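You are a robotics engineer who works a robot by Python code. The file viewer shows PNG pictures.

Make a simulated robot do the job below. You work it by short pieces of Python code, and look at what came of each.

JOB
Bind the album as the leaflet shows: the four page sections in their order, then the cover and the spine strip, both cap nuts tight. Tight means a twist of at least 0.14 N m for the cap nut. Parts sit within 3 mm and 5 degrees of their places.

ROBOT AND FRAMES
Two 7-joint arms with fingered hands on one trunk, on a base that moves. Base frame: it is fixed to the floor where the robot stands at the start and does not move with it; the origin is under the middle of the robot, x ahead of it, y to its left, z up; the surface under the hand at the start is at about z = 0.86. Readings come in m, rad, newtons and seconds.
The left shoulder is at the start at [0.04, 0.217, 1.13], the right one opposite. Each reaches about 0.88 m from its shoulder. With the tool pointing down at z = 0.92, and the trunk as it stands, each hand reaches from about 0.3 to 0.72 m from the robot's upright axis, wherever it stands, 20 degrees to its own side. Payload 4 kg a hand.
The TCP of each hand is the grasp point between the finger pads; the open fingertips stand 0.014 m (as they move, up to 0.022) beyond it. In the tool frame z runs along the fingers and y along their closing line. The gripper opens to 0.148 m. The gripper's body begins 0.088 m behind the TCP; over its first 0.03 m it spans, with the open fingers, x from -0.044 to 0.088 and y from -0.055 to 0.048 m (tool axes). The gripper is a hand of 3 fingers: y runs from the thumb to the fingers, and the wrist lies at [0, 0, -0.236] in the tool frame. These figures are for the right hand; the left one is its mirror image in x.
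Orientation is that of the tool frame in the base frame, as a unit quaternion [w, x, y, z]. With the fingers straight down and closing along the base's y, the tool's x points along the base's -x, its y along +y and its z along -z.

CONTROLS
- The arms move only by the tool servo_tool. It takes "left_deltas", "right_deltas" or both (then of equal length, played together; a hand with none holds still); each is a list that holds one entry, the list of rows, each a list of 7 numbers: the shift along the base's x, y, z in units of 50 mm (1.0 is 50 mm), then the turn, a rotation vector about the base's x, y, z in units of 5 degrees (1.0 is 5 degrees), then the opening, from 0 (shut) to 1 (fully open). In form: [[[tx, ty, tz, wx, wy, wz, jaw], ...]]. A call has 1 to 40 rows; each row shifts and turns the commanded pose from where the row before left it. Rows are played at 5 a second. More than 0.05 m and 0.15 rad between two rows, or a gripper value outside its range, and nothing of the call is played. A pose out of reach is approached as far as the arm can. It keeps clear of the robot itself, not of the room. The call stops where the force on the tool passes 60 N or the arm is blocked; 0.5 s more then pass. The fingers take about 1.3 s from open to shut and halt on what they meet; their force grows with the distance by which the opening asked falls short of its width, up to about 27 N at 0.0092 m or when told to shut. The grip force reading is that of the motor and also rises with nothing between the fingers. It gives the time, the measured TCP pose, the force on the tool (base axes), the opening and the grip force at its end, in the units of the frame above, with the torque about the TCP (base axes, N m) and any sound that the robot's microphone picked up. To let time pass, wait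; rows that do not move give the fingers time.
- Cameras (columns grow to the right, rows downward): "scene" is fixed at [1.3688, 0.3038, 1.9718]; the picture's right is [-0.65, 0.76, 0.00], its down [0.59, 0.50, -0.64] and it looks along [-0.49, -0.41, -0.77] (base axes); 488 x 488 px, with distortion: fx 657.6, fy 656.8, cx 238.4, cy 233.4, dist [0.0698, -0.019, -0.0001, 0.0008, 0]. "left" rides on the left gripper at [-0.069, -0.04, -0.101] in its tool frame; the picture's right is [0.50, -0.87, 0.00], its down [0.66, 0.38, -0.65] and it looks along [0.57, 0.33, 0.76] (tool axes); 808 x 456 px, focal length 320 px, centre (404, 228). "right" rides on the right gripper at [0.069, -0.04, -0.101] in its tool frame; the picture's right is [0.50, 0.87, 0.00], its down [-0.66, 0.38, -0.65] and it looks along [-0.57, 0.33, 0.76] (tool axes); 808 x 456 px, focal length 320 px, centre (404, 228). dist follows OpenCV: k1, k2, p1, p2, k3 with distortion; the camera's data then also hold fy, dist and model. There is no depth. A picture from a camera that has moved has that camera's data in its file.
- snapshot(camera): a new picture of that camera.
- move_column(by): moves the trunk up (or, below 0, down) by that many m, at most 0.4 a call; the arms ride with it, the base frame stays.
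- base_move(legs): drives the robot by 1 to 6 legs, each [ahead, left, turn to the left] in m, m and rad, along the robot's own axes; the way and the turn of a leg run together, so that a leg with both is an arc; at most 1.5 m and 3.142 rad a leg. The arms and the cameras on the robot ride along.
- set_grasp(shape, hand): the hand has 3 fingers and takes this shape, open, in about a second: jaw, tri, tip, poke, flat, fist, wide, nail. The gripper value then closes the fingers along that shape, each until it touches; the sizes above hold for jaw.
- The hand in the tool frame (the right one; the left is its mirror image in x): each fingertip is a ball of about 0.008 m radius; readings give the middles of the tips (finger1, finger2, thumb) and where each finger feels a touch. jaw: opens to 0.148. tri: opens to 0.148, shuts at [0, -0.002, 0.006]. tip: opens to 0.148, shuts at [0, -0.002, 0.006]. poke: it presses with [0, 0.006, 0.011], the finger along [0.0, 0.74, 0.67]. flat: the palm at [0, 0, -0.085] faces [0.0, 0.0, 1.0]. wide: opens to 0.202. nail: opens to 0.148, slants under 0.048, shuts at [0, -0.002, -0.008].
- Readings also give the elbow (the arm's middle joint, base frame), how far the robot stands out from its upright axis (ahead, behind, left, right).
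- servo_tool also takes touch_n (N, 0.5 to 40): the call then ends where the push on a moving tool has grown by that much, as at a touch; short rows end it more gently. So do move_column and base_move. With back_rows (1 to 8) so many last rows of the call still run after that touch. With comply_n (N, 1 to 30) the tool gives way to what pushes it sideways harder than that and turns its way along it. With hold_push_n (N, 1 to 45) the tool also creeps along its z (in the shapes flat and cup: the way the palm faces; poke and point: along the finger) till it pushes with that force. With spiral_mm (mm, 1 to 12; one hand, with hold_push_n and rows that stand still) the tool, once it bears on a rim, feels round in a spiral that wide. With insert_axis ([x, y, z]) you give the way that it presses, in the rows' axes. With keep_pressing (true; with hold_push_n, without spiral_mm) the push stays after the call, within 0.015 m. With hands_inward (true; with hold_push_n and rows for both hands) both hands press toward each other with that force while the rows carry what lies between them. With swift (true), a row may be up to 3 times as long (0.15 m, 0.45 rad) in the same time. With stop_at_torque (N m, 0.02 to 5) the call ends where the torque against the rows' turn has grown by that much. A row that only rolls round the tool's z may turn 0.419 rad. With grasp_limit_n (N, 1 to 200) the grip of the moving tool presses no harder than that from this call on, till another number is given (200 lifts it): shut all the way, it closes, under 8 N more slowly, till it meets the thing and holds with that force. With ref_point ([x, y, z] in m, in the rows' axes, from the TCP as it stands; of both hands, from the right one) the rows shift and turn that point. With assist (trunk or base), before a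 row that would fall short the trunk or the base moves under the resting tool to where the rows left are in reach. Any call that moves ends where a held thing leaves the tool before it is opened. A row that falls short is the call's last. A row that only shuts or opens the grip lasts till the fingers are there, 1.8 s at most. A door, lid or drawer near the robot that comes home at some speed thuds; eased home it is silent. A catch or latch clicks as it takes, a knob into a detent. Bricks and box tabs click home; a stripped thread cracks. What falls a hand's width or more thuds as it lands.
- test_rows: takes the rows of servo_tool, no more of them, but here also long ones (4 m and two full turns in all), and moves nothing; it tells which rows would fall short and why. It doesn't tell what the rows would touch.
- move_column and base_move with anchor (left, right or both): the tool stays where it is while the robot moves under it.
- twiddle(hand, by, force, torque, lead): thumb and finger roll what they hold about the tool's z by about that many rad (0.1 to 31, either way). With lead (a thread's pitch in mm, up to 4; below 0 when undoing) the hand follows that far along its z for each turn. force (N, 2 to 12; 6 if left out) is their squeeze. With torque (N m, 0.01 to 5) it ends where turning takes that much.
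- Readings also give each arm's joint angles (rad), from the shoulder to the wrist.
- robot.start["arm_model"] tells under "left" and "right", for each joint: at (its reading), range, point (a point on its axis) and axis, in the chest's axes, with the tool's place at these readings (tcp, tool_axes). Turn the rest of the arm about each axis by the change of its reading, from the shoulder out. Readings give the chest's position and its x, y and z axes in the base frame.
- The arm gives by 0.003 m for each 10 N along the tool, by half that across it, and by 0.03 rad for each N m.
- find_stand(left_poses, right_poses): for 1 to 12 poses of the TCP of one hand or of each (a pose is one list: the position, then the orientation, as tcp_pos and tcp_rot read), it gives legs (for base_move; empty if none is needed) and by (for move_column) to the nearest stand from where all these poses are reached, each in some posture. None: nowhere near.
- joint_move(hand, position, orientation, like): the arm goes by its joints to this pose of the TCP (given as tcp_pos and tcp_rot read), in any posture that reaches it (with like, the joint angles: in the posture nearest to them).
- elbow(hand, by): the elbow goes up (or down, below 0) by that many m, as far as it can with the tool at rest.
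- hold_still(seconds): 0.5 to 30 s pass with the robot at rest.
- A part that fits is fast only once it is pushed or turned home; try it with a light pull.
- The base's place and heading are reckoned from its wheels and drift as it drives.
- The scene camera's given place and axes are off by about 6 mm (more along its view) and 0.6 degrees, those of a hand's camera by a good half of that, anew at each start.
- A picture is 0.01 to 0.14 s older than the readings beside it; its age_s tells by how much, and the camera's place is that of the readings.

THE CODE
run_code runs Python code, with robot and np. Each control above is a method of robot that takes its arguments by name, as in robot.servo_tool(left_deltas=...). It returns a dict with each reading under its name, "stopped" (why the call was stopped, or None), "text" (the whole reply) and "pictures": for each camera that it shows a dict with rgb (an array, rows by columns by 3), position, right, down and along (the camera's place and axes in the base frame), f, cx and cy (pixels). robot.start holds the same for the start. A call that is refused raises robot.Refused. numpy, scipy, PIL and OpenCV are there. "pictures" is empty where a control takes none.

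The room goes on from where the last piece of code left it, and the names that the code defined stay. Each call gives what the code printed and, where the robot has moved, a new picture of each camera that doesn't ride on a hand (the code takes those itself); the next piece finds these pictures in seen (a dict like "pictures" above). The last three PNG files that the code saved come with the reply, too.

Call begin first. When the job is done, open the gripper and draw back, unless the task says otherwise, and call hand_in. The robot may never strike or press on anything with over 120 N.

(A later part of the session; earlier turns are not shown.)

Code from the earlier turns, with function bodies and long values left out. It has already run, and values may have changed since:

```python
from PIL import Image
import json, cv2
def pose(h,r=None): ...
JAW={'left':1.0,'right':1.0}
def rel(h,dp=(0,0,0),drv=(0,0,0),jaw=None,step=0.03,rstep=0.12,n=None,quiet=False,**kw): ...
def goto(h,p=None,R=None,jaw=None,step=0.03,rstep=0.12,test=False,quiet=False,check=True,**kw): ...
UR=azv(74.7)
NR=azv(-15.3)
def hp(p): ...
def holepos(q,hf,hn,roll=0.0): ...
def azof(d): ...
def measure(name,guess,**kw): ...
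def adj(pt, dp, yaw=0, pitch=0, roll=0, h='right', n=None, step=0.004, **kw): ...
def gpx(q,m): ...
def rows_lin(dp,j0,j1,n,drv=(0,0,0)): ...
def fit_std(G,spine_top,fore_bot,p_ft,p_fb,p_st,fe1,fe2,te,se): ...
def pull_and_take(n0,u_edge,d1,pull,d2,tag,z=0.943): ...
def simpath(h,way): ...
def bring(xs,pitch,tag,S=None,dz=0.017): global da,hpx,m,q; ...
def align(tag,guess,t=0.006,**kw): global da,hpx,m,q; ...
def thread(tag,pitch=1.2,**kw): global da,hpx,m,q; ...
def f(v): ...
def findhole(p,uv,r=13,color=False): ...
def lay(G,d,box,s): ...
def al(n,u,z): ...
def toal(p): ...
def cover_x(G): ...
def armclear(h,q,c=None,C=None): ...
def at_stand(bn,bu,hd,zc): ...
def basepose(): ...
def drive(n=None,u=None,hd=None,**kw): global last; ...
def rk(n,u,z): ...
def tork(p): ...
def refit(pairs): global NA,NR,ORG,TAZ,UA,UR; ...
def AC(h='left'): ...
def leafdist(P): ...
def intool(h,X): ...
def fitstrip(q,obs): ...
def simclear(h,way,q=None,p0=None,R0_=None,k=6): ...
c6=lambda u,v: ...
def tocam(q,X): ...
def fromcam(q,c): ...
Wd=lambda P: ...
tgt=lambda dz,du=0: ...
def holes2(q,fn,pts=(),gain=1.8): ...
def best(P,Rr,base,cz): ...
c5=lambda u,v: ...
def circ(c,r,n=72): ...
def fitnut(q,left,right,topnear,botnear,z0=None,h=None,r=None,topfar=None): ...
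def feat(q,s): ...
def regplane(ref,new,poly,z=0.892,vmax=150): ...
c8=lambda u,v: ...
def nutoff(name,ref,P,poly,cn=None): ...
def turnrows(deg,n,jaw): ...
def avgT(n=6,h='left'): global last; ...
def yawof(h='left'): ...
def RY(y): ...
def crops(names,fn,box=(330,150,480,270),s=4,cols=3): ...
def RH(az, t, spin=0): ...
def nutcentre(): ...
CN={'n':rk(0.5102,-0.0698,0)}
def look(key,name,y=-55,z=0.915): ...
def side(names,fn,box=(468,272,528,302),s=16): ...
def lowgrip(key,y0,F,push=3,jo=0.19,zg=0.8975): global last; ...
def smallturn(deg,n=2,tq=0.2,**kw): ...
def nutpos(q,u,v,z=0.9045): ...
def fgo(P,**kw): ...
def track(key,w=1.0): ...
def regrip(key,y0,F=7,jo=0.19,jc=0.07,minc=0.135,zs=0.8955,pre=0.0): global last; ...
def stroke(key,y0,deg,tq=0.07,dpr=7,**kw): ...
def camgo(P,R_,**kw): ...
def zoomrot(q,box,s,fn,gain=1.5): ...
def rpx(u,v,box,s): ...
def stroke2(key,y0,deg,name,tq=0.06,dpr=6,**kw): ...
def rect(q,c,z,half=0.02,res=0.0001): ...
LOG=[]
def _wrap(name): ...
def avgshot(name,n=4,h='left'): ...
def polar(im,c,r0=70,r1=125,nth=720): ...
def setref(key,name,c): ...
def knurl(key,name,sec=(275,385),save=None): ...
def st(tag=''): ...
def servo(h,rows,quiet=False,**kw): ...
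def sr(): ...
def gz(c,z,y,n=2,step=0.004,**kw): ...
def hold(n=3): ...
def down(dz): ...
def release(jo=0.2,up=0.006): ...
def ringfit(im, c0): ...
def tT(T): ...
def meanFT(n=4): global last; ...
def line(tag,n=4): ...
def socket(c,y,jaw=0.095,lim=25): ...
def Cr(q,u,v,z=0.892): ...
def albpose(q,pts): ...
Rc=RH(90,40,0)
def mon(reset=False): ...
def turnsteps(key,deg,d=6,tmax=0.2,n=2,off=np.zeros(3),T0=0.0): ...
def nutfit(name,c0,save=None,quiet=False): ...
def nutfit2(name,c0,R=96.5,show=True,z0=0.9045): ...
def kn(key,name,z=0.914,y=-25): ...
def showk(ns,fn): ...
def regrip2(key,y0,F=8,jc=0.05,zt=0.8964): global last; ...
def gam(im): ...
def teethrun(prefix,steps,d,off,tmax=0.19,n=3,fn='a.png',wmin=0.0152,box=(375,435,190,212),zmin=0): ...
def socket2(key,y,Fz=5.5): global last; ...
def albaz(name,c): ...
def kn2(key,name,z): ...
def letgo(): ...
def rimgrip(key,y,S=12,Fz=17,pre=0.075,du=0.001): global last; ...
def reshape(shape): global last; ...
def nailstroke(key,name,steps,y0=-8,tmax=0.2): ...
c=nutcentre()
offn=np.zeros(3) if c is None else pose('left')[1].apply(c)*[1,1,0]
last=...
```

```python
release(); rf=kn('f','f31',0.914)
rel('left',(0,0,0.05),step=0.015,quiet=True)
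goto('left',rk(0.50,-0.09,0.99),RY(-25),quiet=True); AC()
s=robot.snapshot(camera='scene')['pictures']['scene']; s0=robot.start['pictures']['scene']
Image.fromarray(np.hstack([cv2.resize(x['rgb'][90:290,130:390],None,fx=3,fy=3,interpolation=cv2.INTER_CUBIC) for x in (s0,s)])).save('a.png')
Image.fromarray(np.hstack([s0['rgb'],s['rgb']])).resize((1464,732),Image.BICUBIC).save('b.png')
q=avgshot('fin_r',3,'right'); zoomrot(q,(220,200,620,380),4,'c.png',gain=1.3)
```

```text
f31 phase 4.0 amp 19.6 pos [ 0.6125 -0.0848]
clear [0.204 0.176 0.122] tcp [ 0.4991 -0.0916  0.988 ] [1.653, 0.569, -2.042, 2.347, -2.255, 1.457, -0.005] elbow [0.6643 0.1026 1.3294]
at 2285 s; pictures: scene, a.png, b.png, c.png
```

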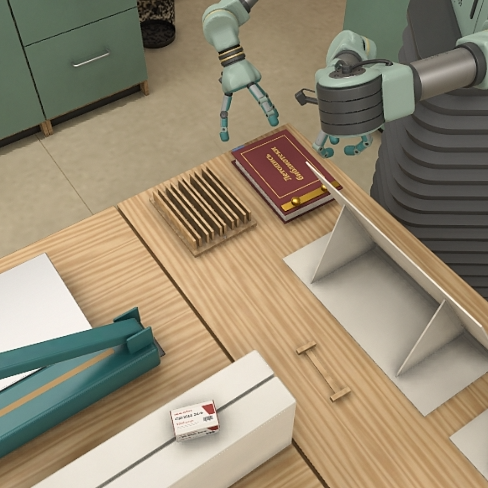

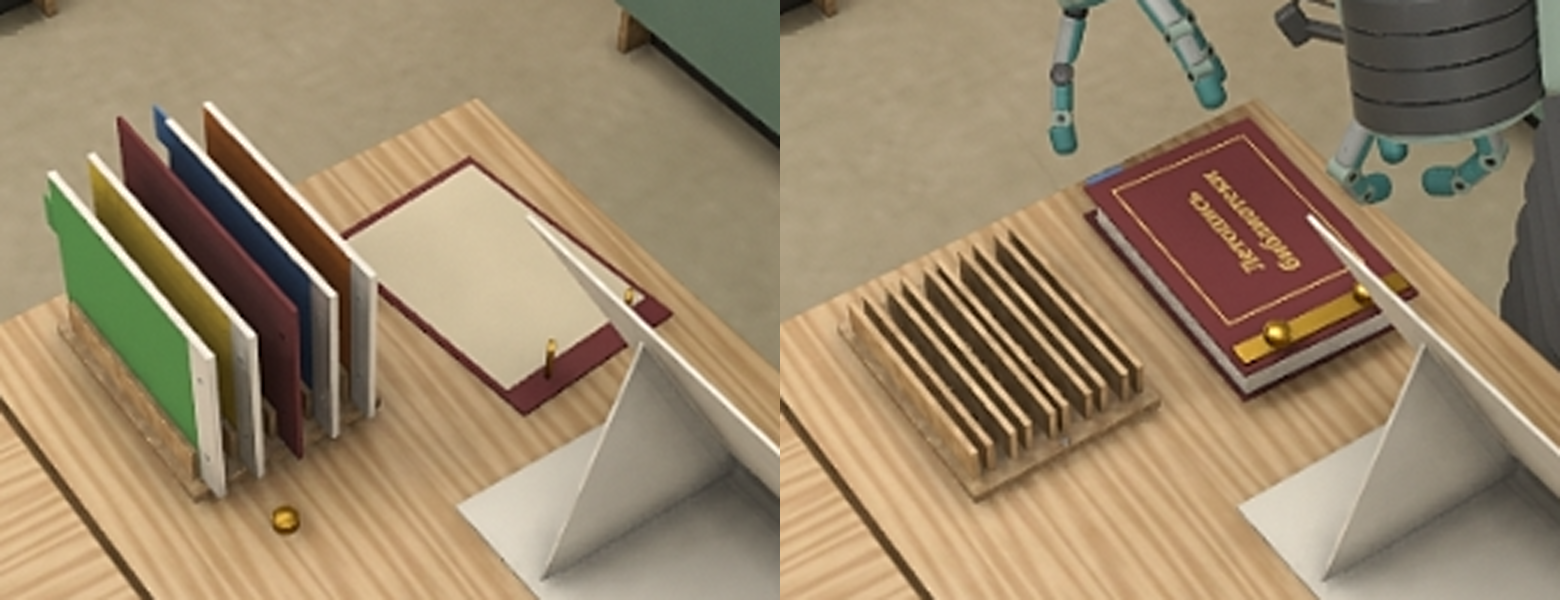

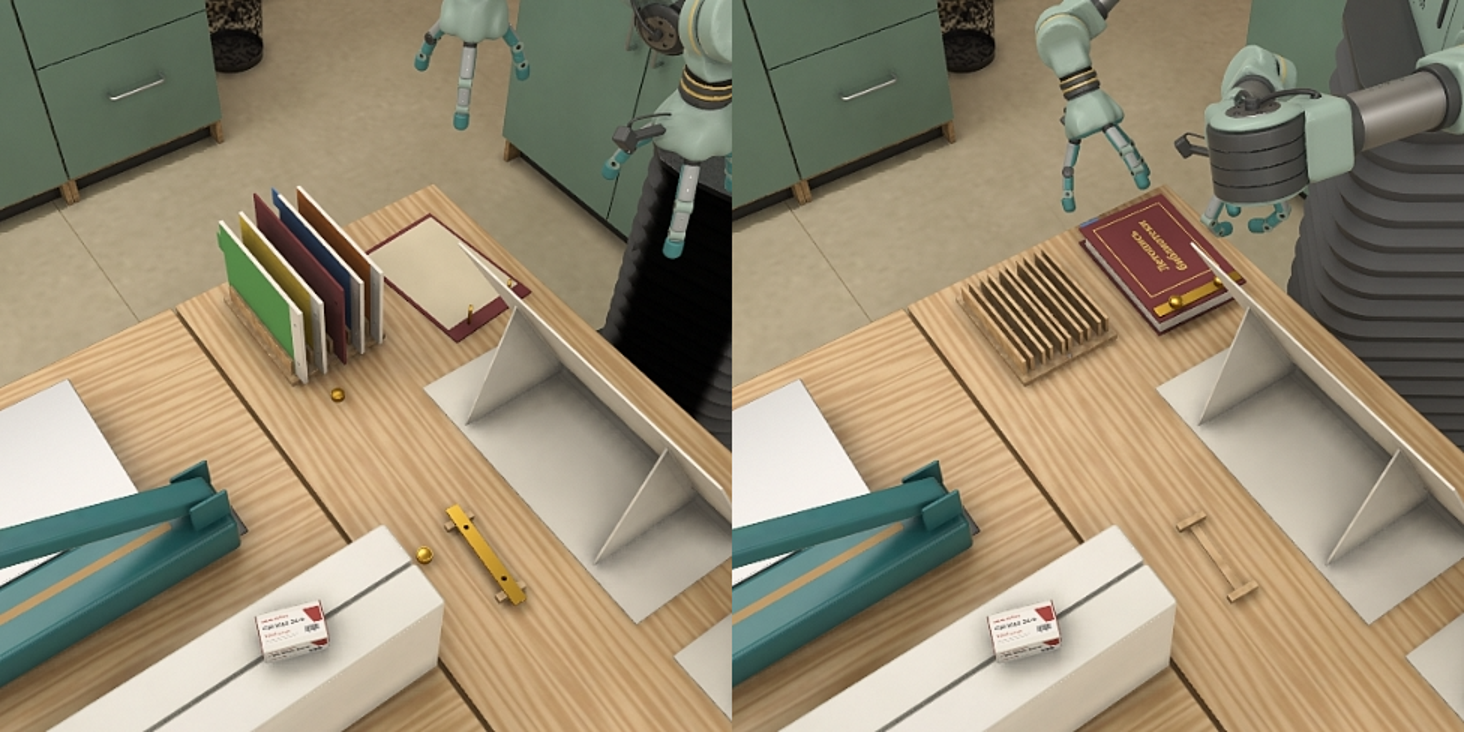

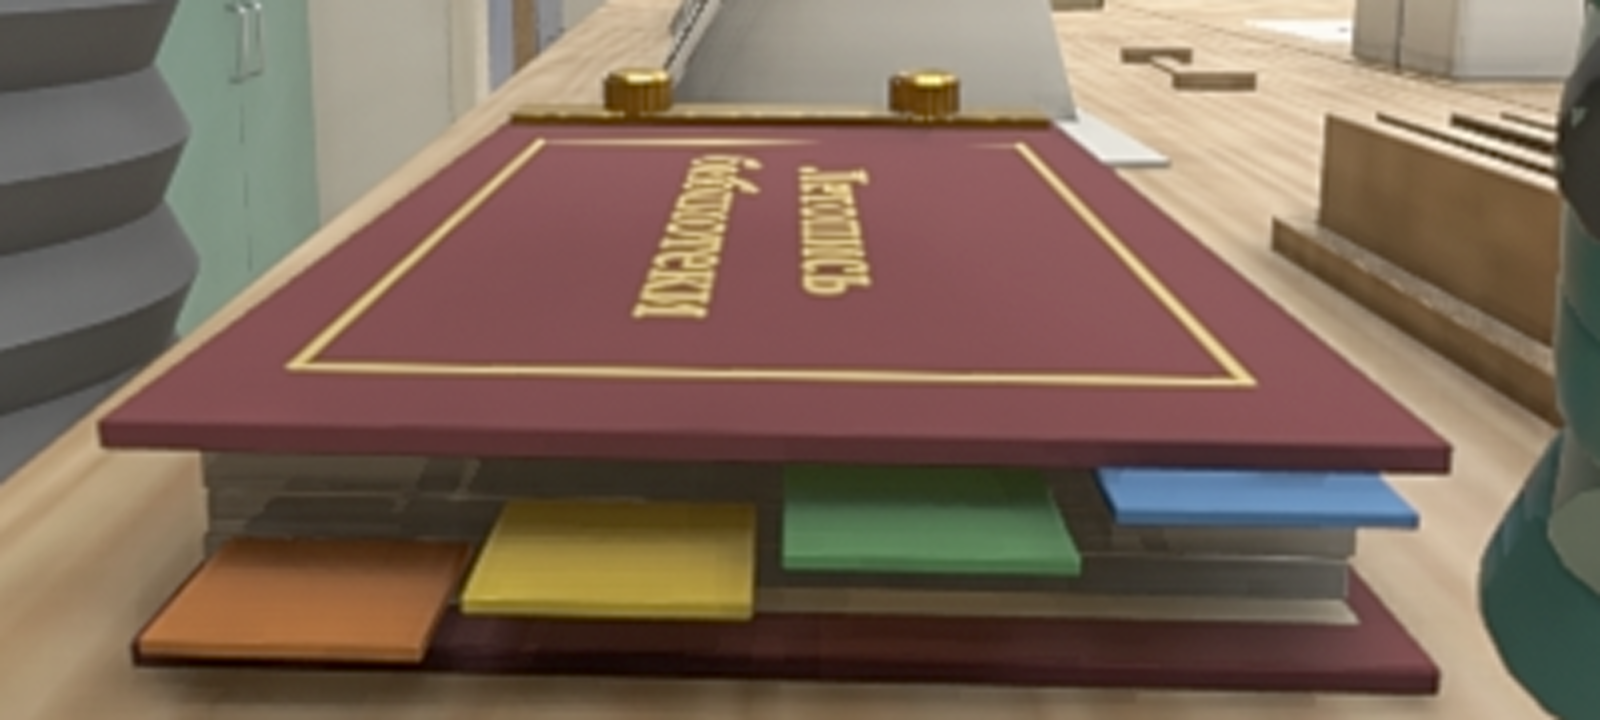

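```python
def sc(u,v,z):
    u,v=(u+0.5)/3-0.5+130,(v+0.5)/3-0.5+90
    K=np.array([[657.6,0,238.4],[0,656.8,233.4],[0,0,1]]); x,y=cv2.undistortPoints(np.array([[[u,v]]],float),K,np.array([0.0698,-0.019,-0.0001,0.0008,0]))[0,0]
    d=np.array(s0['along'])+x*np.array(s0['right'])+y*np.array(s0['down']); o=np.array(s0['position']); return tork(o+d*(z-o[2])/d[2])[:2]
A0=np.array([sc(525,412,0.864),sc(672,317,0.864),sc(470,157,0.864)])
A1=np.array([sc(1247-780,373,0.892),sc(1418-780,292,0.892),sc(1249-780,119,0.892),sc(1085-780,184,0.892)])
print(A0.round(4),A1.round(4))
c0=(A0[0]+A0[2])/2; c1=(A1[0]+A1[2])/2
az=lambda A:np.degrees(np.arctan2(*(A[1]-A[2])[::-1]))-90
print('start',c0,az(A0),'now',c1,az(A1),np.linalg.norm(c1-c0))
```

```text
[[ 0.5738 -0.0131]
 [ 0.4231 -0.0318]
 [ 0.4522 -0.262 ]] [[ 0.6037 -0.0476]
 [ 0.4482 -0.047 ]
 [ 0.4458 -0.2756]
 [ 0.5998 -0.2806]]
start [ 0.513  -0.1376] 7.196552548929446 now [ 0.5247 -0.1616] -0.6040069392701497 0.02674010079858419
at 2285 s; pictures: none, as the robot has not moved
```

```python
last=robot.set_grasp(shape='jaw',hand='left'); JAW['left']=1.0
goto('right',rk(0.53,-0.36,1.03),Rc,step=0.02,quiet=True)
goto('left',rk(0.50,-0.11,1.02),RY(-40),step=0.015,quiet=True); AC()
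q=avgshot('fin_l',2); Image.fromarray(q['rgb']).save('a.png')
goto('left',rk(0.46,-0.11,1.08),RY(-30),step=0.02,quiet=True); AC()
last=robot.hold_still(seconds=2)
print({k:last.get(k) for k in ('left_width','right_width','left_mean force','right_mean force','left_touch','right_touch')},LOG)
q=avgshot('fin_r2',2,'right'); Image.fromarray(q['rgb'][::-1,::-1]).save('b.png')
s=robot.snapshot(camera='scene')['pictures']['scene']
Image.fromarray(cv2.resize(s['rgb'][40:290,130:420],None,fx=3,fy=3,interpolation=cv2.INTER_CUBIC)).save('c.png')
```

```text
clear [0.236 0.207 0.145] tcp [ 0.4993 -0.1105  1.0209] [1.752, 0.534, -2.019, 2.323, -2.115, 1.433, -0.286] elbow [0.6648 0.0901 1.362 ]
clear [0.268 0.258 0.191] tcp [ 0.4641 -0.1084  1.0814] [1.862, 0.487, -1.869, 2.424, -1.963, 1.518, -0.035] elbow [0.6545 0.0775 1.3979]
{'left_width': 0.1479, 'right_width': 0.1477, 'left_mean force': [-0.01, 0.11, 0.18], 'right_mean force': [0.29, 0.09, -0.04], 'left_touch': None, 'right_touch': None} []
at 2292 s; pictures: scene, a.png, b.png, c.png
```

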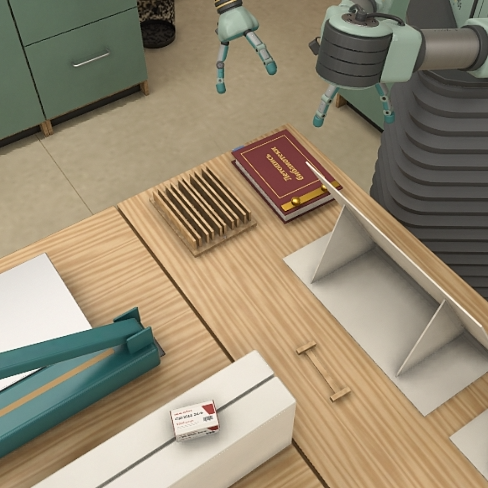

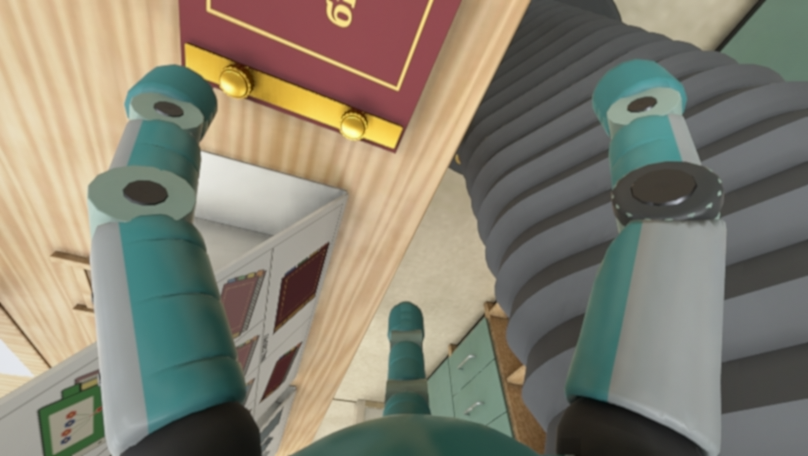

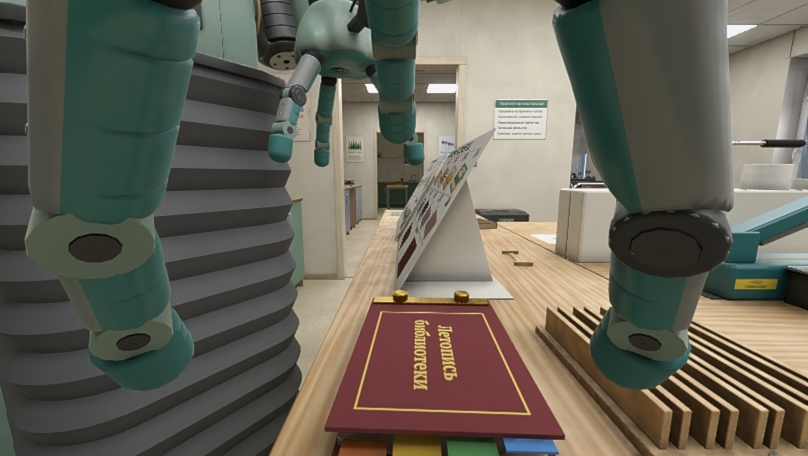

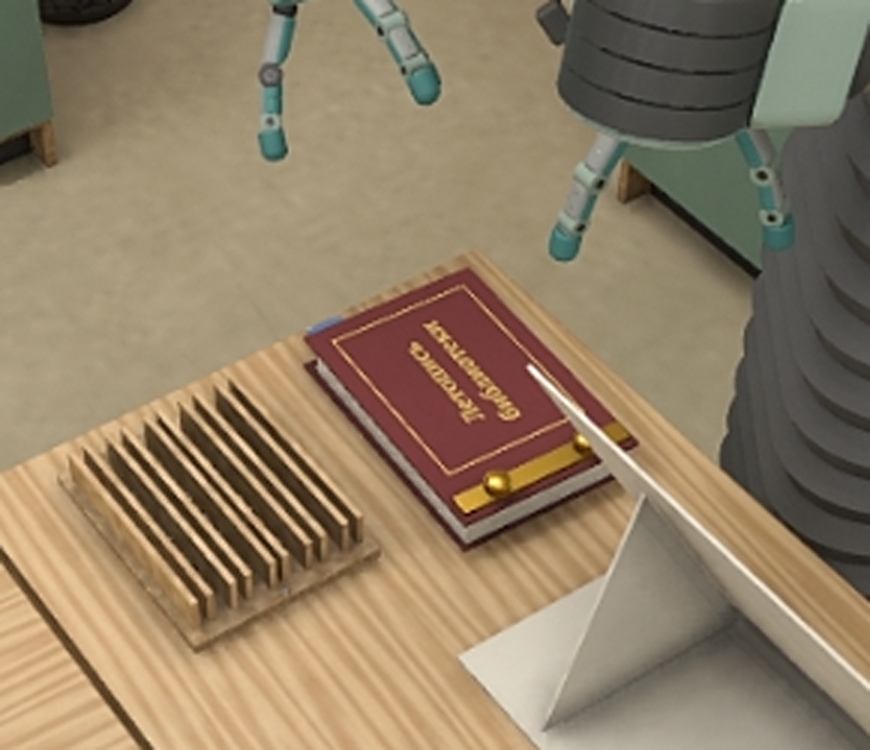

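Request:
hand_in()

```text
Handed in.
```

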